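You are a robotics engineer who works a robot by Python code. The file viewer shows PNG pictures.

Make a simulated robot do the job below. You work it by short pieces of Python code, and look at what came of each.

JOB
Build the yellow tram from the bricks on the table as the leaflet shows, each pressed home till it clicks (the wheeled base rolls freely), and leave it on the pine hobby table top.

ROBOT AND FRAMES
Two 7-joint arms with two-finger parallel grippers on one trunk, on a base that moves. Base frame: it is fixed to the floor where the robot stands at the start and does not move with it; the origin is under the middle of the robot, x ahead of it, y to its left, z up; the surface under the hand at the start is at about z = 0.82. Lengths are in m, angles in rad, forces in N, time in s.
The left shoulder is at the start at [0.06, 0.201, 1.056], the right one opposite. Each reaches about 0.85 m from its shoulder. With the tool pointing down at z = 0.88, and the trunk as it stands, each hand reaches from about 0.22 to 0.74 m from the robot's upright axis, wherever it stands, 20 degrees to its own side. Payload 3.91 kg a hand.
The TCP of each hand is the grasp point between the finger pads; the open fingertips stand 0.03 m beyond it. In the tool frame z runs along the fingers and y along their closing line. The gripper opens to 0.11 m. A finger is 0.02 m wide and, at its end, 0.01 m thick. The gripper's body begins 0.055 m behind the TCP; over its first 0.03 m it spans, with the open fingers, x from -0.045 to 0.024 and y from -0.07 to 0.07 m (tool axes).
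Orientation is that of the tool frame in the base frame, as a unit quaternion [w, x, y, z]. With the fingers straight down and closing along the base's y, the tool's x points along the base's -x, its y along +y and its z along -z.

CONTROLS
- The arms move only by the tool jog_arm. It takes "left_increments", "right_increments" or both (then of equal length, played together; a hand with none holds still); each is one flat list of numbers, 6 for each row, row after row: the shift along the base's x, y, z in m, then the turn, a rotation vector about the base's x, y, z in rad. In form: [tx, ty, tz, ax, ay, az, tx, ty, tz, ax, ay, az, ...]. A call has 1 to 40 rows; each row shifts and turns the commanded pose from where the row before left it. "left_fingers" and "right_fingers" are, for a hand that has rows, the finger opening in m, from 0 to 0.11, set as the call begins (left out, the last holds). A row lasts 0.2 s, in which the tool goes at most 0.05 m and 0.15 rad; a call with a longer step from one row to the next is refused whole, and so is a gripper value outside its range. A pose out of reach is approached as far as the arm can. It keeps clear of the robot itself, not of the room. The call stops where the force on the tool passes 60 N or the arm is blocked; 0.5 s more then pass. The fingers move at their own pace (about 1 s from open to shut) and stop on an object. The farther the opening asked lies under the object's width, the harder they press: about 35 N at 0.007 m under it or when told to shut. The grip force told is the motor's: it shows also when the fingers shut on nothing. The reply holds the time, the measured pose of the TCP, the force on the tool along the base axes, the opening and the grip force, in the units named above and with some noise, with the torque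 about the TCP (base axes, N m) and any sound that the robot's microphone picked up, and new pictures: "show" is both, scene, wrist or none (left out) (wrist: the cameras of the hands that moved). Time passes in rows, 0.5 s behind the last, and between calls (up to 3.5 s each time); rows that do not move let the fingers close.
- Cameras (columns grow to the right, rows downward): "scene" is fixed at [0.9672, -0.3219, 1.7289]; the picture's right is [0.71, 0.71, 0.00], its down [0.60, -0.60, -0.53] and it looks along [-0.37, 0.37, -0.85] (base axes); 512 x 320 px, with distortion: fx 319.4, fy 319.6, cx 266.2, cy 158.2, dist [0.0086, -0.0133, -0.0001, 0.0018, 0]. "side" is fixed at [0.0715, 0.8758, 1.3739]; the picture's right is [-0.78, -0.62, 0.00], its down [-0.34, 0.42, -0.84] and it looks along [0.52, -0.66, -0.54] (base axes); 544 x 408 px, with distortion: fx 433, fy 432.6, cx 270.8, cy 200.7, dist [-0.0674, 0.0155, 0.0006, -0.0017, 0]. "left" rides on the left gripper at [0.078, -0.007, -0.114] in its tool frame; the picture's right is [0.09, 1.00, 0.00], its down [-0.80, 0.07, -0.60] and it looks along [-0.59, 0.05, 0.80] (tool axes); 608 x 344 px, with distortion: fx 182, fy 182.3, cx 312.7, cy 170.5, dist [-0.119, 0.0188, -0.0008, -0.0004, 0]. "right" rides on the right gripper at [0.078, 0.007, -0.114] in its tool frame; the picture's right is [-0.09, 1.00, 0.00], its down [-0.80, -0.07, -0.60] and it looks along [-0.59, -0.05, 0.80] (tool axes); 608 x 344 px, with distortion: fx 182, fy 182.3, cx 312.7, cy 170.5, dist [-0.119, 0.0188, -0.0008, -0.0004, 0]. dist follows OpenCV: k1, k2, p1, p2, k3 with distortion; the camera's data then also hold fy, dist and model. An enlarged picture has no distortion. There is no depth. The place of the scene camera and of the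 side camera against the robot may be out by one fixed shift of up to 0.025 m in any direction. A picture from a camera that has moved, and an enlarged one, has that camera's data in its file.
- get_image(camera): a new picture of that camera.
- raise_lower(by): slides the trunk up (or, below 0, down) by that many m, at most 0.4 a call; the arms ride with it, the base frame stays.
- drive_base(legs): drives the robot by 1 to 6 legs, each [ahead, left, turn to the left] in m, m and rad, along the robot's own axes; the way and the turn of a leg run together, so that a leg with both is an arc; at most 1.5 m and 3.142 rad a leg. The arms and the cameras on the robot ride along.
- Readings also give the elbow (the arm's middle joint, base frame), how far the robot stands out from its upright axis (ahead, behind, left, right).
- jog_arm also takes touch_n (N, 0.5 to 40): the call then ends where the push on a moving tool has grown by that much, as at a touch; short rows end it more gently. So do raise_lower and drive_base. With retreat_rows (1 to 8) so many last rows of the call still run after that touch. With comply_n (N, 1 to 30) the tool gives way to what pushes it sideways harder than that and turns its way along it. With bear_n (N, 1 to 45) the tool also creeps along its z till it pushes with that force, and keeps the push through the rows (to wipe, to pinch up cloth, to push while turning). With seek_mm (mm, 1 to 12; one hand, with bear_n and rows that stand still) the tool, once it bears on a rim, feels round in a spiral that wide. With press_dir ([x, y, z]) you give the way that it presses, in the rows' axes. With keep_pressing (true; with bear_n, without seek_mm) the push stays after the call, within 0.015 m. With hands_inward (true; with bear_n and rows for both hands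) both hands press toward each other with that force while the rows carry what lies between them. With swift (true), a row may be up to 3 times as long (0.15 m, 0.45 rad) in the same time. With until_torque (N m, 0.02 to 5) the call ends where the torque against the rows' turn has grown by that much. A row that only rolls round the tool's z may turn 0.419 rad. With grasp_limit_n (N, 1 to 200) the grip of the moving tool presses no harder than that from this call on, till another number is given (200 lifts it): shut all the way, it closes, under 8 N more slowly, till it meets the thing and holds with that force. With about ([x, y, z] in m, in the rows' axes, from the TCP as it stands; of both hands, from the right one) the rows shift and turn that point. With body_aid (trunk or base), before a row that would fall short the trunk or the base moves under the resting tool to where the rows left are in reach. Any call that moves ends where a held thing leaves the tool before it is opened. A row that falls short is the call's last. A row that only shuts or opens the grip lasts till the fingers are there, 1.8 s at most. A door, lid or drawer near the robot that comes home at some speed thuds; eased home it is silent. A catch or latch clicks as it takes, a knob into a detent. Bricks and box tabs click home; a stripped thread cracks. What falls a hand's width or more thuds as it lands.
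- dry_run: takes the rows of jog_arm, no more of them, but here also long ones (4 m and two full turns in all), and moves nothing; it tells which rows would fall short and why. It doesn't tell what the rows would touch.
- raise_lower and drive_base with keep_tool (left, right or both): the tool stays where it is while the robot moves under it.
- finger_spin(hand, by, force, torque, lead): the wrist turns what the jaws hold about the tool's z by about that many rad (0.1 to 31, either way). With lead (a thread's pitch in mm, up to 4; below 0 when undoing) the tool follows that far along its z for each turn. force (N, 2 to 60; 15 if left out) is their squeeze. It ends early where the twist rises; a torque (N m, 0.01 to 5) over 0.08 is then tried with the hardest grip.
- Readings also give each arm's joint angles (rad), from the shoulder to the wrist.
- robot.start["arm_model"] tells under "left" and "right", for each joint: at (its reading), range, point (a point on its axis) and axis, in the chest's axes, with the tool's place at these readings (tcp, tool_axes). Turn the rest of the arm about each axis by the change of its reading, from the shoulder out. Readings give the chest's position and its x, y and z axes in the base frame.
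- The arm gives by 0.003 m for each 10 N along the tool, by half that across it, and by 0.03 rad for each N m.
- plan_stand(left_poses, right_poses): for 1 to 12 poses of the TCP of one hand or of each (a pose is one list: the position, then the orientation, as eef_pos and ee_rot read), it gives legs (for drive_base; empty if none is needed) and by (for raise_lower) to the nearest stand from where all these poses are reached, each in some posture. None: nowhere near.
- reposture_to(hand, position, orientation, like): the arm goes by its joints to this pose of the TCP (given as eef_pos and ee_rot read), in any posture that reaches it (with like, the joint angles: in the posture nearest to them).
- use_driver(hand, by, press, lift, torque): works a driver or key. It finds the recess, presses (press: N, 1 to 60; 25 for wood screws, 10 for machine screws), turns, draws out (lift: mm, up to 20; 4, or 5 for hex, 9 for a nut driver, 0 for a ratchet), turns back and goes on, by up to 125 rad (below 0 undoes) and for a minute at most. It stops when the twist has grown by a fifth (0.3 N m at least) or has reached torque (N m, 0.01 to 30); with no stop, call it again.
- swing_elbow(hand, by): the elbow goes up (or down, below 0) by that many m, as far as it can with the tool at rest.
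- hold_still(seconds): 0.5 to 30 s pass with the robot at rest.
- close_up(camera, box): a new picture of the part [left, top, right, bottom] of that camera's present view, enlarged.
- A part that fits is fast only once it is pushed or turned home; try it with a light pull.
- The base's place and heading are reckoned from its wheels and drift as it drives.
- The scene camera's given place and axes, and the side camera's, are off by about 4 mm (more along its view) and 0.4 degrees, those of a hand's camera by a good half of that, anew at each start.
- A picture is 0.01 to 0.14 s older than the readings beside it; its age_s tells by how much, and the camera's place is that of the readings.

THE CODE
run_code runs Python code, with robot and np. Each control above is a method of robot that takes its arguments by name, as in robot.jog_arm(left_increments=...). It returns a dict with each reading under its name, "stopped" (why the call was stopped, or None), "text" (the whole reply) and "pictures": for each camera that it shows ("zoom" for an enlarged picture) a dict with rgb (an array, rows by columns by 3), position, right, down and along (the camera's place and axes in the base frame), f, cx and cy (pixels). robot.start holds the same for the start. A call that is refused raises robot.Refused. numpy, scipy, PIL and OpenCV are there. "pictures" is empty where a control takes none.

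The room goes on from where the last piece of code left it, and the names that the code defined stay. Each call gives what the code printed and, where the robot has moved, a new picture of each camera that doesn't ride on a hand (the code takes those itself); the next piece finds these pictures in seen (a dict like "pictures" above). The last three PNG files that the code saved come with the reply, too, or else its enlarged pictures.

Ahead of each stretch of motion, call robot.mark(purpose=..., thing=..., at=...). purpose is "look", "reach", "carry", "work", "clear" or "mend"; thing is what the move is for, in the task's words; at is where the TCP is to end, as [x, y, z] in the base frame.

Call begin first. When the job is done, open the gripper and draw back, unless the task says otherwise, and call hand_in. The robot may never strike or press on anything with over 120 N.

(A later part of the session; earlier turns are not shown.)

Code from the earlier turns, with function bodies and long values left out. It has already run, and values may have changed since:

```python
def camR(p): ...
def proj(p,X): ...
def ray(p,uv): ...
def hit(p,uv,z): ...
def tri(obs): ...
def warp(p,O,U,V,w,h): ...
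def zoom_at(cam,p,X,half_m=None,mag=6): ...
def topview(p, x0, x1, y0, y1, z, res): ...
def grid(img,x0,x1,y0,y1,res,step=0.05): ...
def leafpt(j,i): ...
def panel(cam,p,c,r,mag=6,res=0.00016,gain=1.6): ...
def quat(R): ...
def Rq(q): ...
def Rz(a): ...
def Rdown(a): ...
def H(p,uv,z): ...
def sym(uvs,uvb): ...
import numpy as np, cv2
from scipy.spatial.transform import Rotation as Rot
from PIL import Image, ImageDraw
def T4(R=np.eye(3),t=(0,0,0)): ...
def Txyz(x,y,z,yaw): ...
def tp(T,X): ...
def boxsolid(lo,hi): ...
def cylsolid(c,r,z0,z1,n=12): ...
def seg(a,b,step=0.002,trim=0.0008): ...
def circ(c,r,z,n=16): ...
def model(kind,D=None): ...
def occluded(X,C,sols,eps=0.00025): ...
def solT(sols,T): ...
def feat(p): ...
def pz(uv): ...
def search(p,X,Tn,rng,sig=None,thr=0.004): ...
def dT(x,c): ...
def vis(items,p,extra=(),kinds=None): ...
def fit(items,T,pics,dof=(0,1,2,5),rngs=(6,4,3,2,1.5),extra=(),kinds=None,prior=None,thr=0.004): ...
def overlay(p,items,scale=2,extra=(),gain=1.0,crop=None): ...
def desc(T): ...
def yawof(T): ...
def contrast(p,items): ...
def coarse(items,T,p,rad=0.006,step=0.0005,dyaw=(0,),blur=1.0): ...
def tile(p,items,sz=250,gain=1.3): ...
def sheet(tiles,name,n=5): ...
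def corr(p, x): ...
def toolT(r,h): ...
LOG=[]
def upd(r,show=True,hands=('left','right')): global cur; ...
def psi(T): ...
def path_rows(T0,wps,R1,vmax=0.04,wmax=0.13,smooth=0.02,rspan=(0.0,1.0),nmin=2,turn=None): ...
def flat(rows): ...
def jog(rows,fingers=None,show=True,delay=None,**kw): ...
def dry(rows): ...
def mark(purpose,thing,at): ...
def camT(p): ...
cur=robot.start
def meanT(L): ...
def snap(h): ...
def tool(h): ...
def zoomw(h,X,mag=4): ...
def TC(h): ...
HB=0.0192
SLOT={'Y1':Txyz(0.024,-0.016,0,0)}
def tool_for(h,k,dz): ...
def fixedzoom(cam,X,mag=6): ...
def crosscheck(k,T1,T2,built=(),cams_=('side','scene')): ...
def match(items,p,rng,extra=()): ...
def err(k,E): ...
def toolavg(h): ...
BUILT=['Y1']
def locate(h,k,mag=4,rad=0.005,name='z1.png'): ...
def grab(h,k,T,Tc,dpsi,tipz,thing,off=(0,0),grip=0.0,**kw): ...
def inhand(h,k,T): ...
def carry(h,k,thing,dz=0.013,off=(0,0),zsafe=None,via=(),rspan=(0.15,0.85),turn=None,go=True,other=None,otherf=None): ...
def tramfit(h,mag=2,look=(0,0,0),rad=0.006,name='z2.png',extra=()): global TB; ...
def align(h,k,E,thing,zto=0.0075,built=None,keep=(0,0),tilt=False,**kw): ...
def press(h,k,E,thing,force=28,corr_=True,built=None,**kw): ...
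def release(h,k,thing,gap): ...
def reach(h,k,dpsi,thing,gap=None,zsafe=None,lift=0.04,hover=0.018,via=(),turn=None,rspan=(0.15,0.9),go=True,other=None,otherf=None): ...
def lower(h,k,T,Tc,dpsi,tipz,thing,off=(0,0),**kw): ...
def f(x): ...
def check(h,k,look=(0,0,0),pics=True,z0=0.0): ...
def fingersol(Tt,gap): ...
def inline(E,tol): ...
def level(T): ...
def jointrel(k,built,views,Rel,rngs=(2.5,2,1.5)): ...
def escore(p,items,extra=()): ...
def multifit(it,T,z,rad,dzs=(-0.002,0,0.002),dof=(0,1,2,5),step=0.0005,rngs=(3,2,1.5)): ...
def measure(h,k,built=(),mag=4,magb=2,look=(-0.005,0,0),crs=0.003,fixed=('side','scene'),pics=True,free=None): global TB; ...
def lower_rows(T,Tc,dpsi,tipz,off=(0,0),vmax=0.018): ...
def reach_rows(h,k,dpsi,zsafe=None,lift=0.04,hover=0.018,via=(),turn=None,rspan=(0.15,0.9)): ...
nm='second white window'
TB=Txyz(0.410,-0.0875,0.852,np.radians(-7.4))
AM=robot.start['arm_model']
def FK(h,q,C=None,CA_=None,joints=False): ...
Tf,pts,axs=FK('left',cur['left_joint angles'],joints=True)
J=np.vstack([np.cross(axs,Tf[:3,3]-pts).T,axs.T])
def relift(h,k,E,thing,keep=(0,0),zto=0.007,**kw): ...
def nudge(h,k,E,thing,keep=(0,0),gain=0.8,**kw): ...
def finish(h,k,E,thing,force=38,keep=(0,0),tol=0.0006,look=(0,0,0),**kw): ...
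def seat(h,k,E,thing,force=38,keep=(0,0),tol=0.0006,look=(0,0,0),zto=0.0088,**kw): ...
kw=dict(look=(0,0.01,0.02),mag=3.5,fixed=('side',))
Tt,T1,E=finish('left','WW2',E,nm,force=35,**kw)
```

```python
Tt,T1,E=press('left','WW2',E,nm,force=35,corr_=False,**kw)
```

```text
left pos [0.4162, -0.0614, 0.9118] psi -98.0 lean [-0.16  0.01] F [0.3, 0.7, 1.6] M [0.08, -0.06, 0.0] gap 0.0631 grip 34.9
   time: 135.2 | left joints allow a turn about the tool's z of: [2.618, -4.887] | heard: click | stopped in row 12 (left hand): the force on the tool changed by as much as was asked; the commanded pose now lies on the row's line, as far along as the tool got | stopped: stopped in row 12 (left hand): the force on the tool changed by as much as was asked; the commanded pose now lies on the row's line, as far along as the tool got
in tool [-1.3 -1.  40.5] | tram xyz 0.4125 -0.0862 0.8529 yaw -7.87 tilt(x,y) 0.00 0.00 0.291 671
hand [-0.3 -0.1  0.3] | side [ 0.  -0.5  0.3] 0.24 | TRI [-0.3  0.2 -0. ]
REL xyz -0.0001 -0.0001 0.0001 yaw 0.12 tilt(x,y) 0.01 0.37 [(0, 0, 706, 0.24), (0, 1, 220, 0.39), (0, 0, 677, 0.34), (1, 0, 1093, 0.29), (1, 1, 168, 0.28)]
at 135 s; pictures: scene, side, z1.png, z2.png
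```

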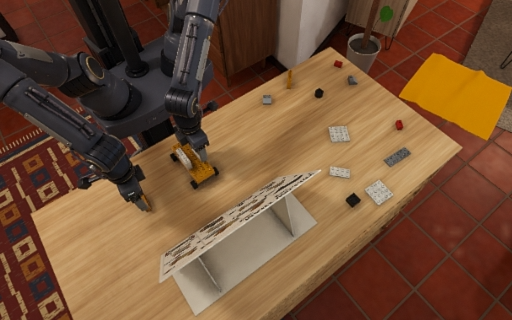

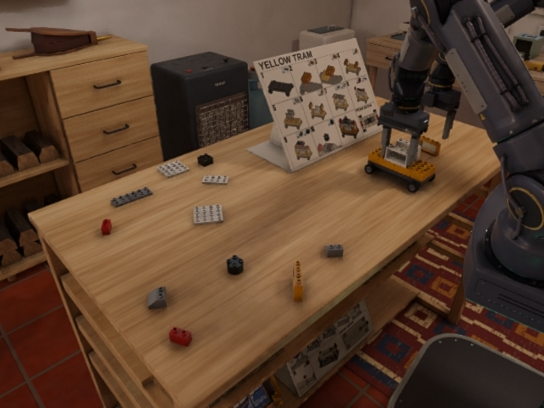

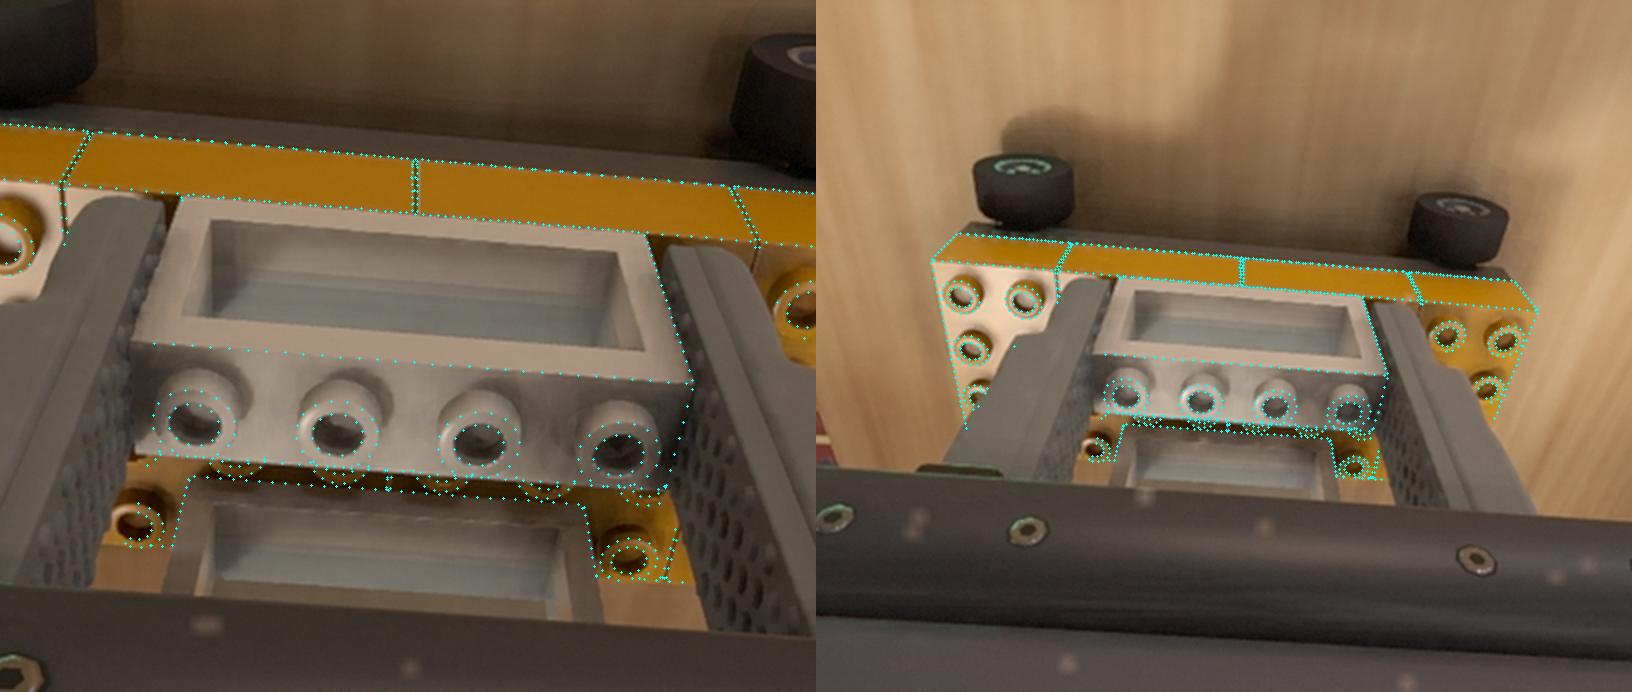

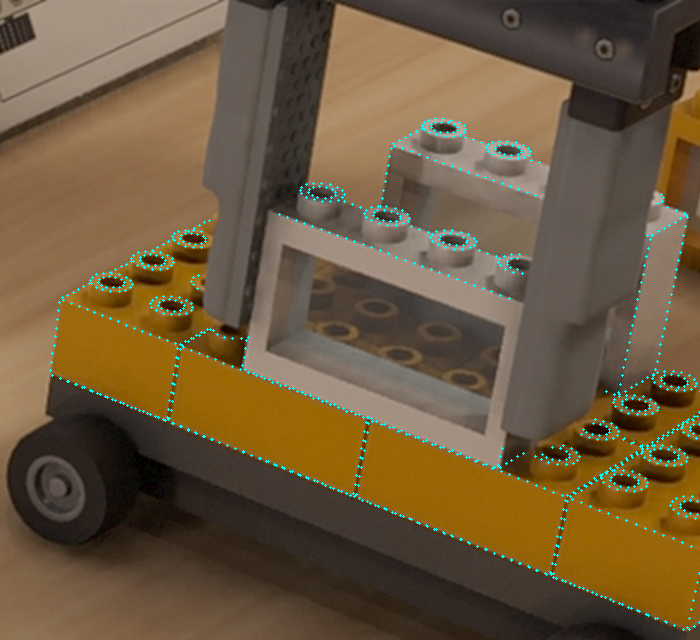

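```python
SLOT.update({'YW1':Txyz(0.072,0,HB,np.pi/2),'YW2':Txyz(-0.072,0,HB,-np.pi/2)})
def longrows(T0,poses):
    rows=[];p=T0[:3,3];a=psi(T0)
    for q,b in poses:
        rows.append(np.r_[np.array(q)-p,0,0,np.radians(b)-a]); p=np.array(q); a=np.radians(b)
    return np.array(rows)
pf=tp(TB,[0.072,0,HB+0.04]); pn=tp(TB,[-0.072,0,HB+0.04]); print(pf,pn)
Ll=longrows(toolT(cur,'left'),[((0.41,-0.05,0.97),-98),((0.38,0.413,0.91),37.8),((0.38,0.413,0.86),37.8),((0.38,0.413,0.96),37.8),(pn+[0,0,0.05],-7.8),(pn,-7.8),(pn-[0,0,0.015],-7.8)])
Lr=longrows(toolT(cur,'right'),[((0.41,-0.278,0.91),75.6),((0.41,-0.278,0.86),75.6),((0.41,-0.278,0.86),75.6),((0.41,-0.278,0.96),75.6),(pf+[0,0,0.05],172.2),(pf,172.2),(pf-[0,0,0.015],172.2)])
print(dry({'left':Ll,'right':Lr}))
for L in LOG:
    if 115<L['time']<119 or 8<L['time']<9: print(L['right_eef_pos'],L['right_elbow'],L['right_joint angles'])
```

```text
[ 0.4840746  -0.09604656  0.91219766] [ 0.34142513 -0.07637103  0.91219766]
every row is in reach
[0.4293, -0.1014, 0.9003] [0.2682, -0.298, 1.3031] [0.024, 0.665, 0.36, 1.901, -0.75, 0.859, 0.969]
[0.4075, -0.1118, 0.9251] [0.2469, -0.3227, 1.3094] [0.152, 0.593, 0.525, 1.97, -0.789, 0.932, -0.553]
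[0.4077, -0.1087, 0.9202] [0.2529, -0.3202, 1.3105] [0.141, 0.611, 0.518, 1.969, -0.801, 0.923, -0.536]
[0.4087, -0.1088, 0.9103] [0.2589, -0.319, 1.3047] [0.127, 0.627, 0.497, 1.976, -0.827, 0.902, -0.515]
at 135 s; pictures: scene, side
```

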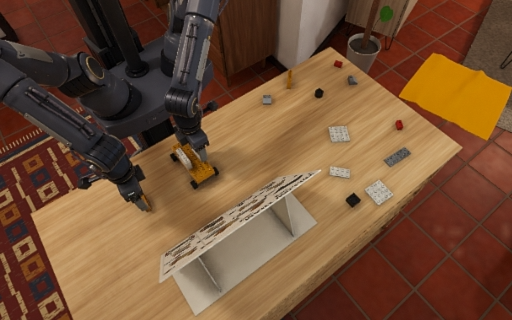

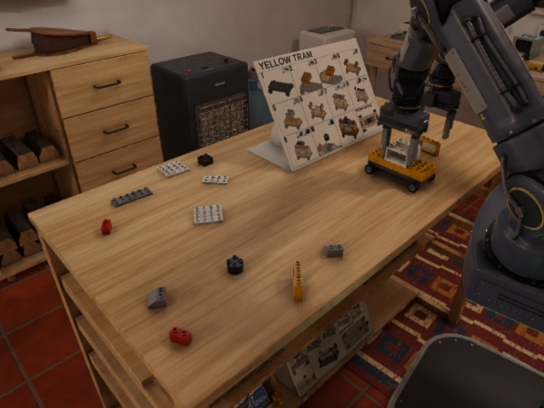

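```python
release('left','WW2',nm,0.084)
Tw,Tcw=locate('right','YW1',name='z2.png')
rr,tg=lower_rows(Tw,Tcw,np.pi/2,0.010)
T,Tc=reach('left','YW2',np.pi/2,'yellow windows',lift=0.05,other={'right':rr})
```

```text
YW1 xyz 0.4061 -0.2784 0.8208 yaw -14.30 tilt(x,y) 0.00 0.00 0.337 264 was [ 0.408 -0.278]
27 rows [0.3797 0.4133 0.9109] every row is in reach
left pos [0.3793, 0.4146, 0.9117] psi 37.3 lean [-0.29  0.14] F [-0.6, 0.0, -0.3] M [0.01, -0.03, -0.02] gap 0.0838 grip 0.1
right pos [0.4071, -0.2769, 0.8596] psi 75.6 lean [-0.32  0.04] F [-0.2, 0.1, 0.4] M [0.02, -0.01, 0.04] gap 0.0838 grip 0.1
   time: 142.2 | left joints allow a turn about the tool's z of: [3.665, -3.84] | right joints allow a turn about the tool's z of: [5.411, -2.443] | stopped: None
YW2 xyz 0.3805 0.4115 0.8197 yaw -52.72 tilt(x,y) 0.00 0.00 0.317 263 was [0.3797 0.4133]
at 142 s; pictures: scene, side, z2.png, z1.png
```

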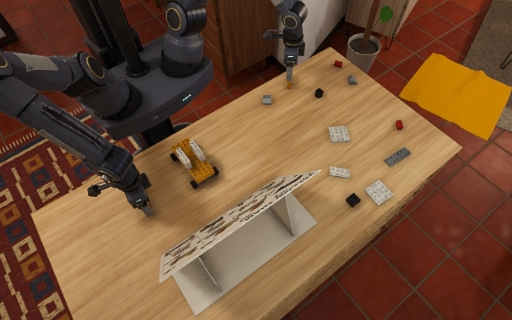

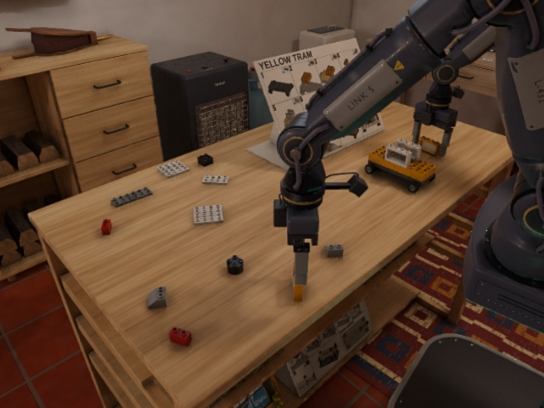

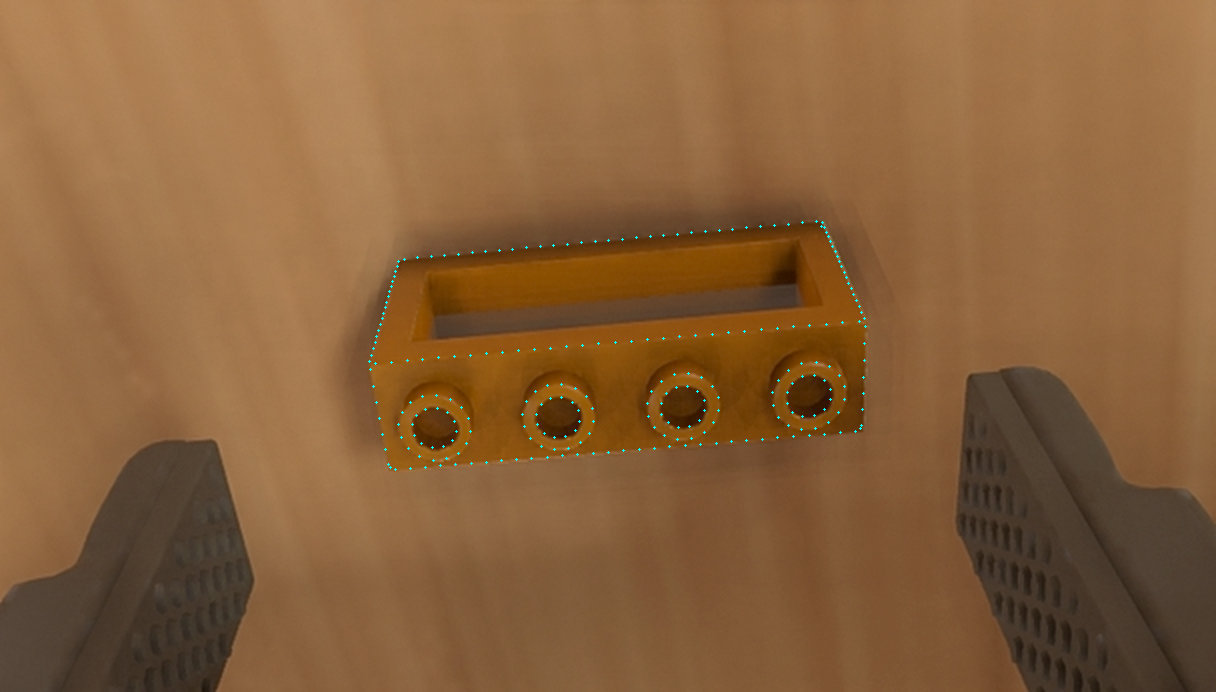

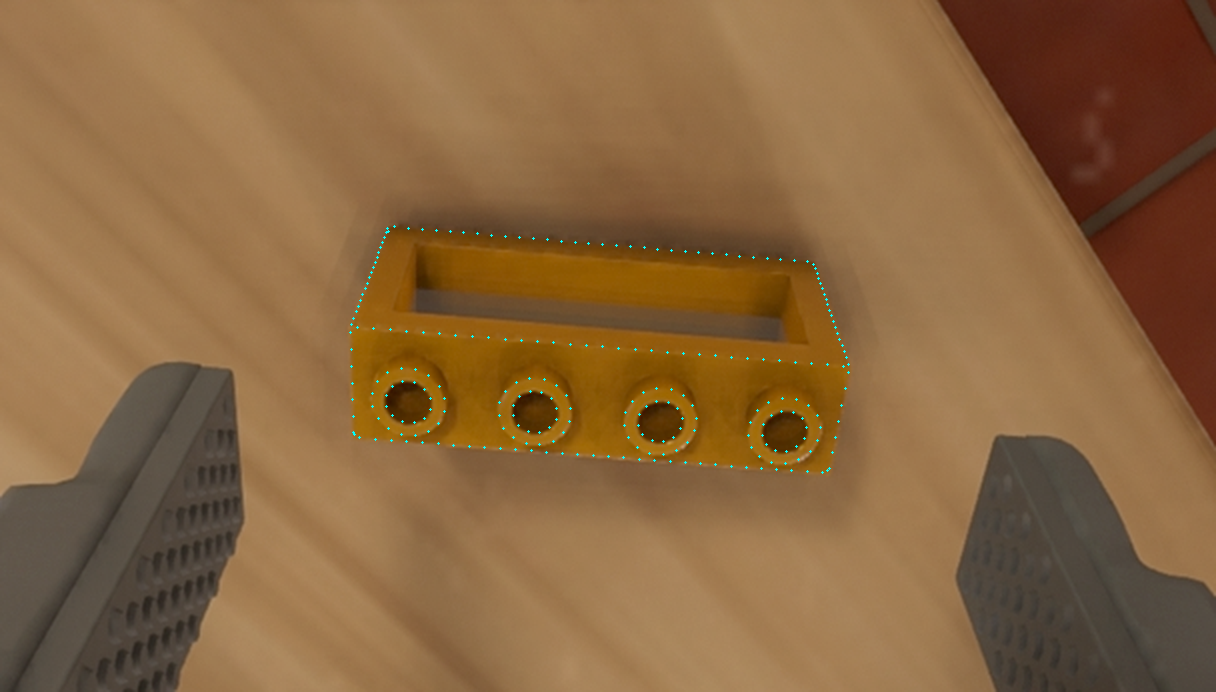

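```python
rl,tg=lower_rows(T,Tc,np.pi/2,0.010); Tw2=T
nm='yellow windows'
mark('reach',nm,tg)
jog({'left':rl,'right':np.zeros(6)},{'right':0.0},show=False)
jog({'left':np.zeros(6),'right':np.zeros(6)},{'left':0.0})
inhand('right','YW1',Tw); inhand('left','YW2',Tw2)
TB=Txyz(0.412,-0.0868,0.852,np.radians(-7.6))
rr=carry('right','YW1',nm,dz=0.015,zsafe=0.968,rspan=(0.18,0.8),go=False)
rr=np.vstack([np.zeros((2,6)),rr])
if cur['right_grip_force']>25 and cur['left_grip_force']>25:
    rows=carry('left','YW2',nm,dz=0.015,zsafe=0.965,other={'right':rr},rspan=(0.12,0.8))
```

```text
left pos [0.3816, 0.4111, 0.86] psi 37.6 lean [ 0.18 -0.18] F [0.6, 0.7, 0.4] M [0.0, 0.0, 0.02] gap 0.0626 grip 35.0
right pos [0.4065, -0.276, 0.8592] psi 75.5 lean [ 0.23 -0.11] F [0.1, -0.8, -0.7] M [0.0, 0.0, -0.01] gap 0.0628 grip 34.7
   time: 145.2 | left joints allow a turn about the tool's z of: [3.84, -3.84] | right joints allow a turn about the tool's z of: [5.411, -2.443] | stopped: None
held xyz 0.4048 -0.2783 0.8213 yaw -14.27 tilt(x,y) 0.00 0.00 0.314 | in tool [ 1.  -0.8 38. ] tilt [ 0.01 -0.24]
held xyz 0.3817 0.4097 0.8214 yaw -52.62 tilt(x,y) 0.00 0.00 0.313 | in tool [-0.3 -1.  39.8] tilt [ 0.06 -0.25]
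22 rows; psi 172.3 [ 0.4822 -0.097   0.9242] every row is in reach
21 rows; psi -7.4 [ 0.3405 -0.0762  0.926 ] every row is in reach
left pos [0.341, -0.0755, 0.9249] psi -7.5 lean [0.12 0.11] F [-0.3, 0.6, -0.6] M [0.01, 0.0, 0.01] gap 0.0626 grip 34.4
right pos [0.4851, -0.0991, 0.9233] psi 172.4 lean [-0.13 -0.22] F [0.4, 1.2, 0.4] M [0.02, 0.01, 0.0] gap 0.0628 grip 34.9
   time: 151.0 | left joints allow a turn about the tool's z of: [4.538, -3.142] | right joints allow a turn about the tool's z of: [6.109, -1.047] | stopped: None
at 151 s; pictures: scene, side, z1.png
```

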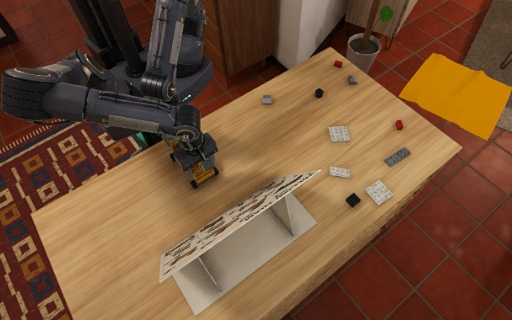

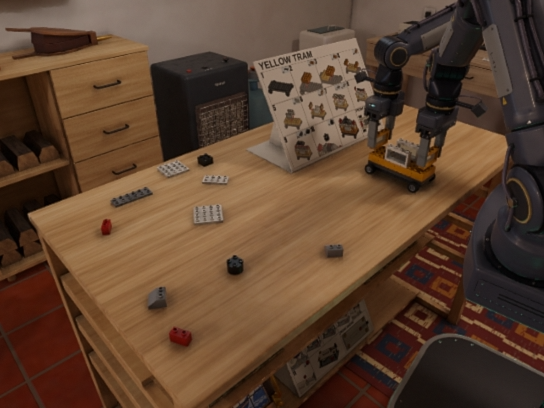

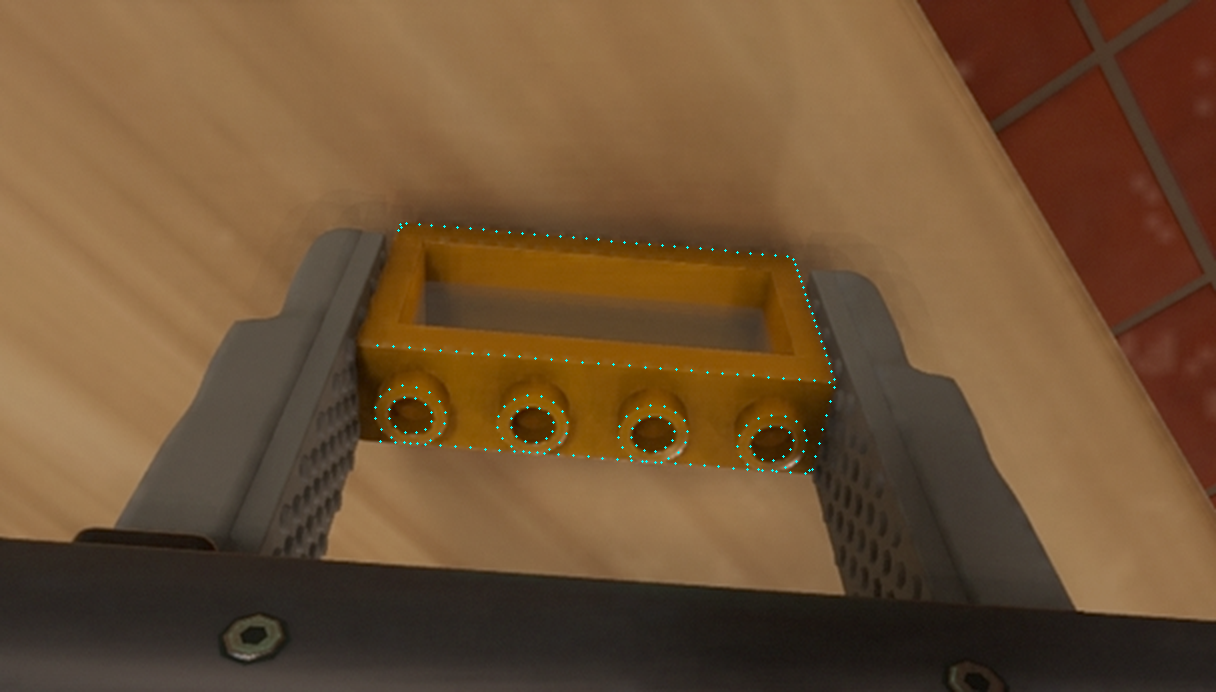

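```python
kwr=dict(look=(0.055,0,0.02),mag=3.5,magb=2.5); kwl=dict(look=(-0.055,0,0.02),mag=3.5,magb=2.5)
Tt,T1,Er=measure('right','YW1',BUILT,crs=0.004,**kwr); TBr=TB.copy(); Image.open('z1.png').save('z3.png')
a=Image.open('z2.png'); a.load()
Tt,T1,El=measure('left','YW2',BUILT,crs=0.004,**kwl); TBl=TB.copy()
b=Image.open('z2.png'); o=Image.new('RGB',(1400,1280)); o.paste(a,(0,0)); o.paste(b,(0,640)); o.save('z2.png')
```

```text
in tool [ 1.1 -0.7 38.3] | tram xyz 0.4120 -0.0898 0.8530 yaw -7.52 tilt(x,y) 0.00 0.00 0.254 290
hand [-2.5 -2.5 12.9] | side [-3.5 -3.3 12.9] 0.28 | TRI [-2.5 -2.8 13.4]
REL xyz -0.0025 -0.0028 0.0133 yaw -0.12 tilt(x,y) 0.35 0.11 [(0, 0, 286, 0.28), (0, 1, 226, 0.26), (0, 0, 278, 0.27), (1, 0, 1123, 0.35), (1, 1, 151, 0.24)]
in tool [ 0.  -1.2 39.6] | tram xyz 0.4103 -0.0892 0.8530 yaw -7.71 tilt(x,y) 0.00 0.00 0.334 366
hand [-2.3  0.8 14.4] | side [-1.3  0.9 14.4] 0.35 | TRI [-2.3  0.4 14.9]
REL xyz -0.0022 0.0006 0.0148 yaw 0.07 tilt(x,y) -0.10 0.17 [(0, 0, 372, 0.33), (0, 1, 222, 0.37), (0, 0, 361, 0.36), (1, 0, 991, 0.3), (1, 1, 135, 0.31), (2, 0, 65, 0.49), (2, 1, 3, 0.13)]
at 151 s; pictures: z3.png, z1.png, z2.png
```

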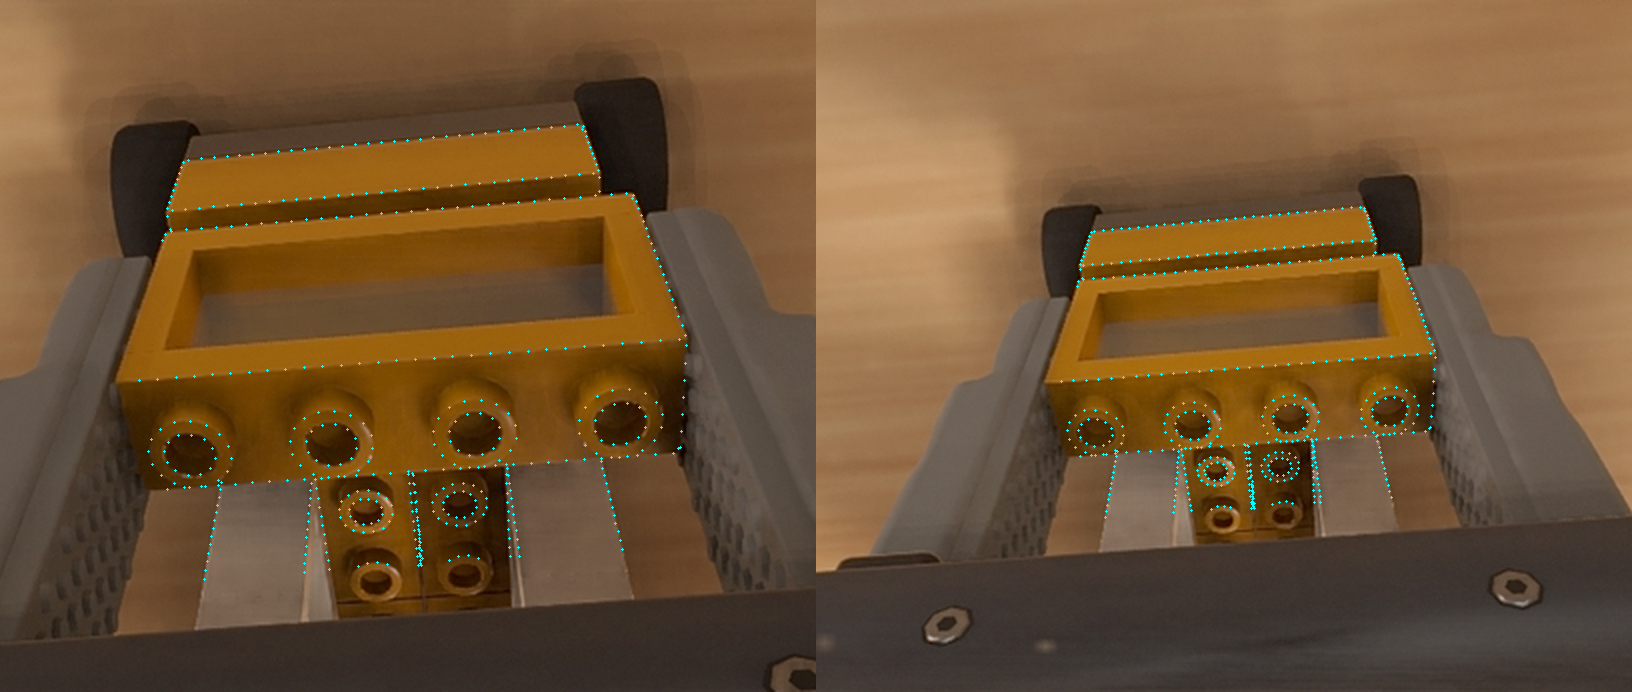

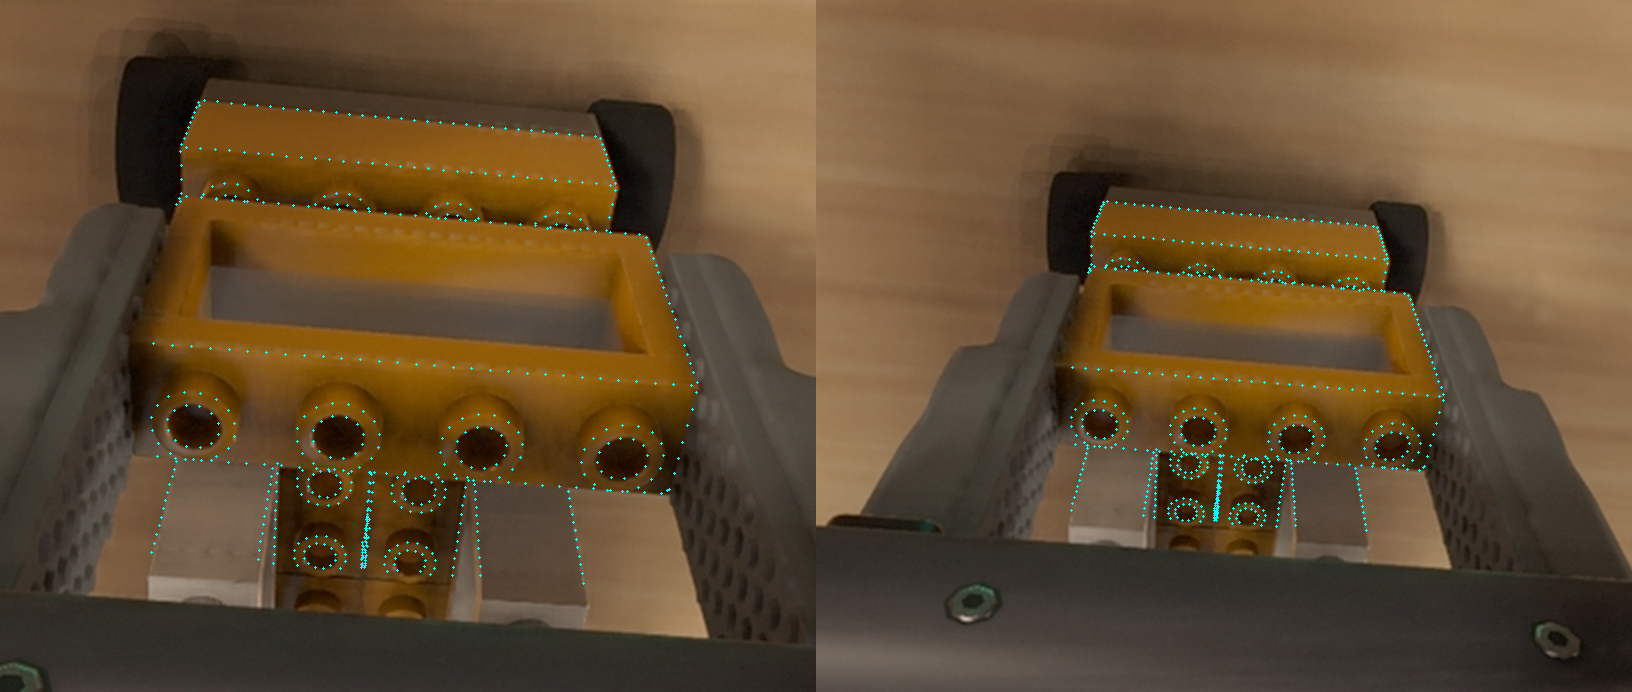

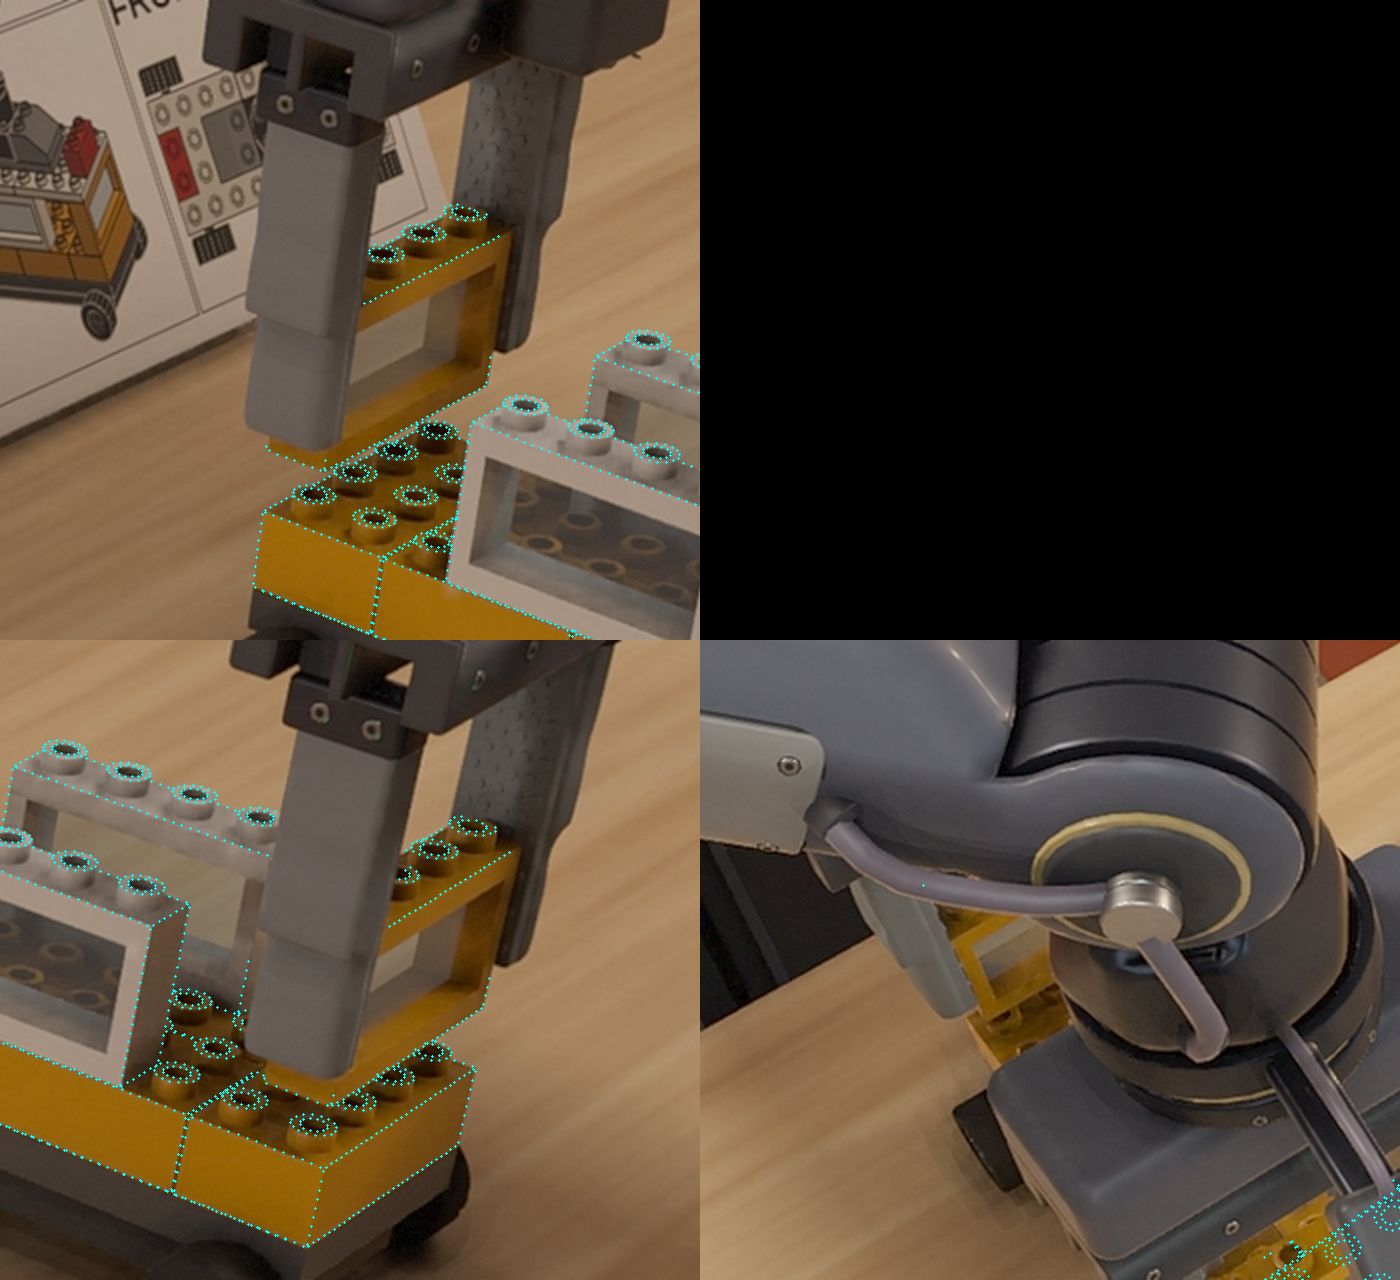

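```python
kwr['fixed']=('side',); kwl['fixed']=('side',)
def step_rows(h,k,E,zto,gain=1.0,dead=0.0):
    d,dy=err(k,E); dz=min(zto-E[2,3],0); d=d*gain
    if np.abs(E[:2,3]).max()<=dead: d=d*0
    if abs(dy)<np.radians(0.4): dy=0
    return np.array([[d[0]*.6,d[1]*.6,dz*.25,0,0,dy*.6],[d[0]*.4,d[1]*.4,dz*.35,0,0,dy*.4],[0,0,dz*.4,0,0,0]])
def both_measure():
    global Er,El
    _,_,Er=measure('right','YW1',BUILT,pics=False,**kwr); Image.open('z1.png').save('z2.png')
    _,_,El=measure('left','YW2',BUILT,pics=False,**kwl)
mark('carry',nm,toolT(cur,'left')[:3,3]+[0,0,-0.006])
jog({'right':step_rows('right','YW1',Er,0.009),'left':step_rows('left','YW2',El,0.009)})
both_measure()
```

```text
right pos [0.4833, -0.0964, 0.9196] psi 172.4 lean [-0.13 -0.22] F [0.1, 0.1, 0.1] M [0.02, -0.04, -0.02] gap 0.0628 grip 35.1
left pos [0.341, -0.0774, 0.9188] psi -7.5 lean [0.12 0.11] F [0.4, 0.0, -0.4] M [-0.04, -0.01, -0.01] gap 0.0626 grip 34.6
   time: 151.9 | left joints allow a turn about the tool's z of: [4.538, -3.142] | right joints allow a turn about the tool's z of: [6.109, -1.047] | stopped: None
in tool [ 1.  -0.6 38.3] | tram xyz 0.4111 -0.0908 0.8531 yaw -7.46 tilt(x,y) 0.00 0.00 0.252 297
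hand [-0.7  0.1 10.1] | side [-2.2 -0.8 10.1] 0.40 | TRI [-0.8 -0.1 10.6]
REL xyz -0.0009 -0.0002 0.0104 yaw -0.12 tilt(x,y) 0.59 0.13 [(0, 0, 287, 0.3), (0, 1, 222, 0.32), (0, 0, 279, 0.28), (1, 0, 1081, 0.33), (1, 1, 142, 0.38)]
in tool [ 0.1 -1.2 39.6] | tram xyz 0.4113 -0.0876 0.8524 yaw -7.83 tilt(x,y) 0.00 0.00 0.227 305
hand [0.  0.8 8.3] | side [1.9 1.4 8.3] 0.34 | TRI [0.1 0.4 9.2]
  start -> [0.1 0.6 9.1] 1.4523
  start -> [0.1 0.6 9.1] 1.4524
REL xyz 0.0001 0.0006 0.0091 yaw 0.01 tilt(x,y) -0.07 0.41 [(0, 0, 302, 0.26), (0, 1, 222, 0.38), (0, 0, 304, 0.26), (1, 0, 985, 0.31), (1, 1, 130, 0.34)]
at 152 s; pictures: scene, side, z2.png, z1.png
```

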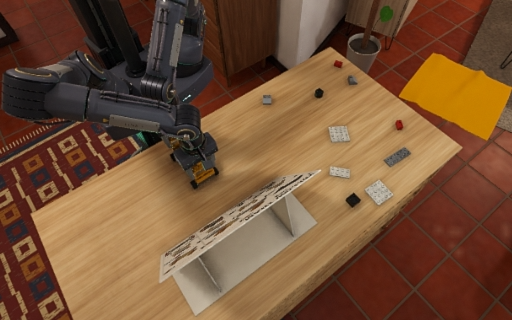

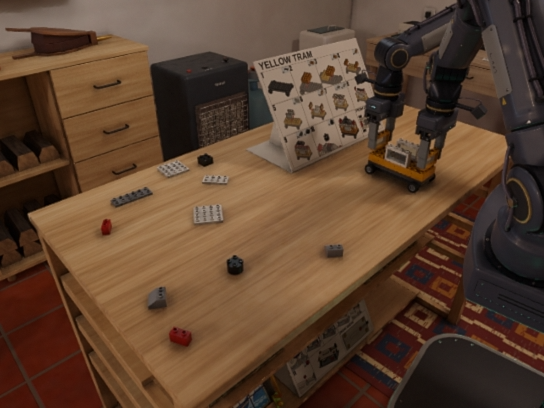

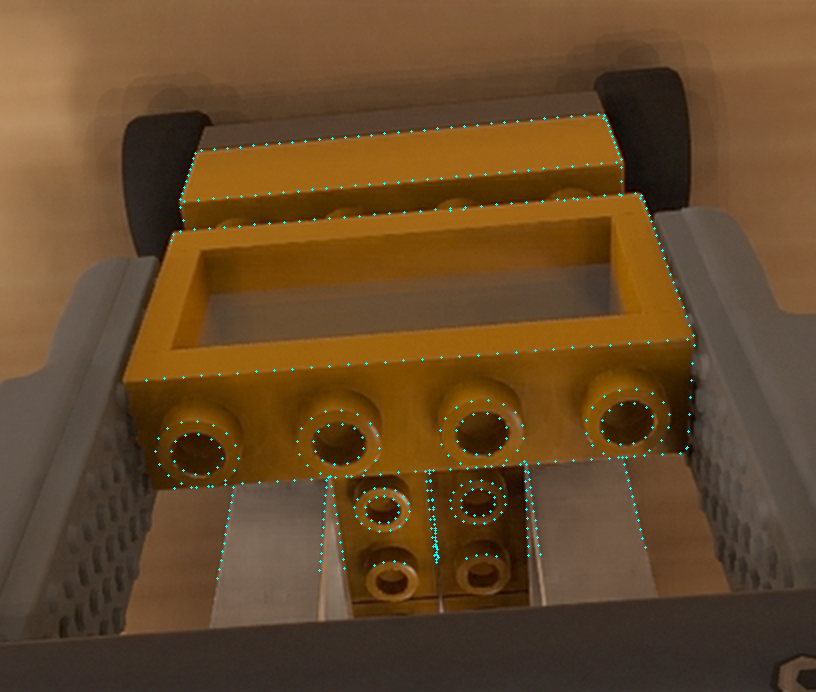

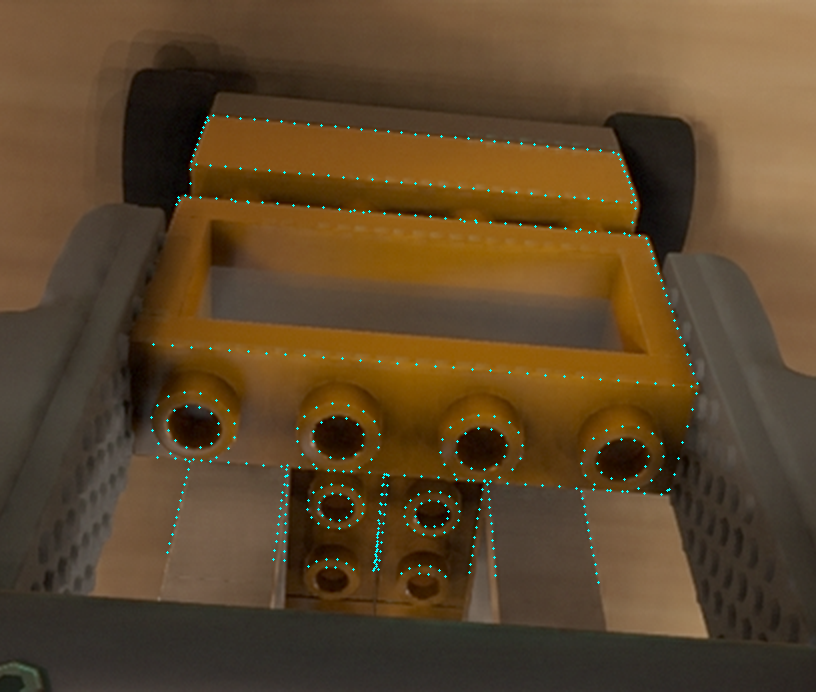

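```python
mark('carry',nm,toolT(cur,'left')[:3,3]+[0,0,-0.003])
jog({'right':step_rows('right','YW1',Er,0.0062,gain=0.8),'left':step_rows('left','YW2',El,0.0062,gain=0.8)})
both_measure()
```

```text
right pos [0.4816, -0.0952, 0.9157] psi 172.4 lean [-0.13 -0.22] F [-0.7, 0.5, 0.0] M [-0.01, 0.02, -0.01] gap 0.0628 grip 35.0
left pos [0.3405, -0.0781, 0.9157] psi -7.5 lean [0.12 0.11] F [0.1, 0.0, 0.2] M [-0.02, 0.01, -0.02] gap 0.0626 grip 35.3
   time: 153.0 | left joints allow a turn about the tool's z of: [4.538, -3.142] | right joints allow a turn about the tool's z of: [6.109, -1.047] | stopped: None
in tool [ 1.  -0.4 38.2] | tram xyz 0.4124 -0.0888 0.8533 yaw -7.39 tilt(x,y) 0.00 0.00 0.285 287
hand [0.4 0.9 5.3] | side [-0.1  0.8  5.3] 0.39 | TRI [0.3 1.  5.4]
REL xyz 0.0002 0.0009 0.0052 yaw -0.06 tilt(x,y) 0.58 -0.01 [(0, 0, 278, 0.25), (0, 1, 217, 0.3), (0, 0, 279, 0.27), (1, 0, 1010, 0.34), (1, 1, 142, 0.33)]
in tool [ 0.1 -1.2 39.6] | tram xyz 0.4116 -0.0883 0.8525 yaw -7.93 tilt(x,y) 0.00 0.00 0.217 274
hand [0.2 0.6 5.8] | side [0.9 0.6 5.8] 0.27 | TRI [0.2 0.3 6.2]
REL xyz 0.0003 0.0004 0.0060 yaw 0.14 tilt(x,y) 0.08 0.35 [(0, 0, 285, 0.24), (0, 1, 220, 0.34), (0, 0, 276, 0.23), (1, 0, 940, 0.29), (1, 1, 127, 0.32)]
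at 153 s; pictures: scene, side, z2.png, z1.png
```

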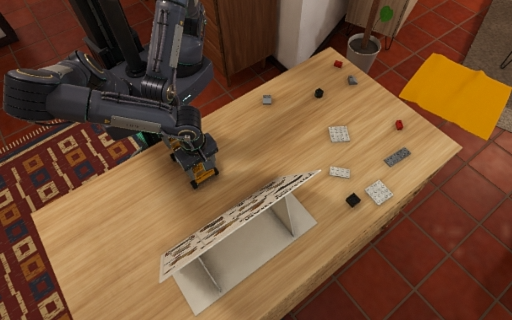

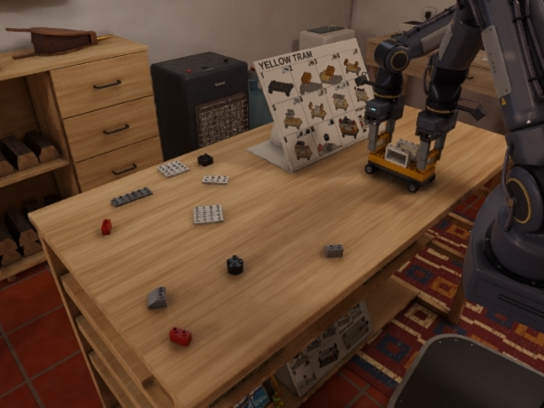

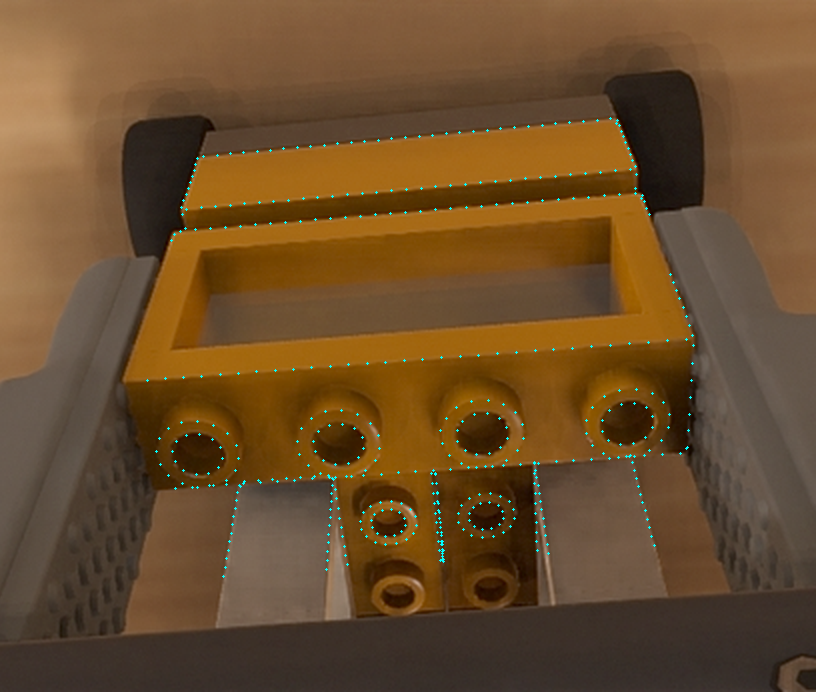

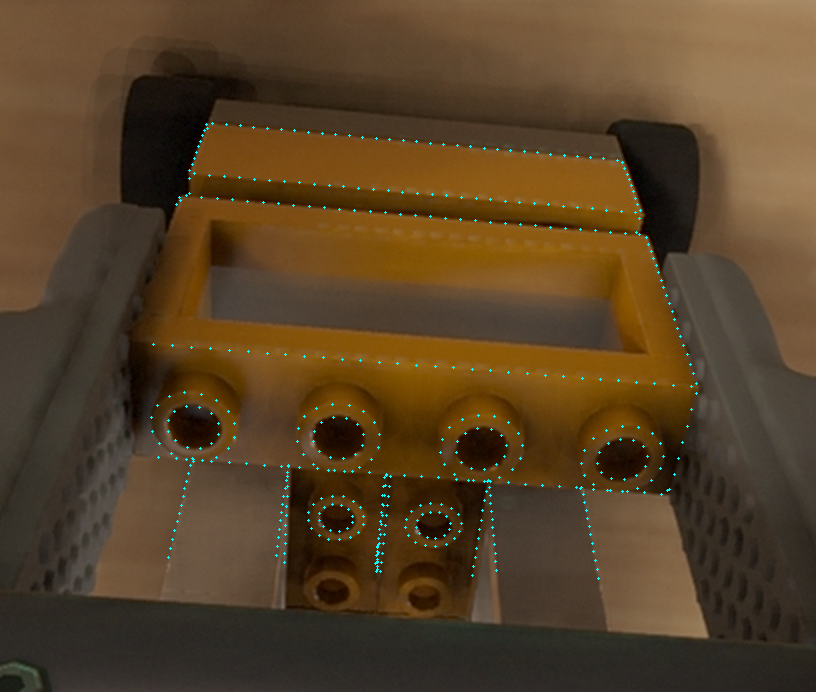

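```python
d,dy=err('YW1',Er)
mark('carry',nm,toolT(cur,'right')[:3,3]+[d[0],d[1],0])
jog({'right':[[d[0]*0.9,d[1]*0.9,0,0,0,0]]})
both_measure()
```

```text
right pos [0.4823, -0.0958, 0.9149] psi 172.4 lean [-0.01 -0.11] F [1.1, -0.2, 0.2] M [-0.01, -0.01, 0.0] gap 0.0628 grip 34.7
   time: 153.3 | right joints allow a turn about the tool's z of: [6.109, -1.047] | stopped: None
in tool [ 1.  -0.4 38.2] | tram xyz 0.4114 -0.0891 0.8530 yaw -7.41 tilt(x,y) 0.00 0.00 0.288 294
hand [ 0.7 -0.1  5. ] | side [-1.2 -0.8  5. ] 0.39 | TRI [ 0.4 -0.2  5.6]
REL xyz 0.0005 -0.0003 0.0053 yaw -0.11 tilt(x,y) 0.62 -0.05 [(0, 0, 284, 0.23), (0, 1, 214, 0.27), (0, 0, 289, 0.29), (1, 0, 1013, 0.36), (1, 1, 137, 0.38)]
in tool [ 0.1 -1.2 39.5] | tram xyz 0.4117 -0.0884 0.8526 yaw -7.94 tilt(x,y) 0.00 0.00 0.228 289
hand [0.2 0.5 5.7] | side [1.  0.5 5.7] 0.28 | TRI [0.2 0.2 6.1]
REL xyz 0.0002 0.0003 0.0060 yaw 0.13 tilt(x,y) 0.10 0.29 [(0, 0, 281, 0.22), (0, 1, 223, 0.39), (0, 0, 272, 0.24), (1, 0, 939, 0.29), (1, 1, 131, 0.28)]
at 153 s; pictures: scene, side, z2.png, z1.png
```

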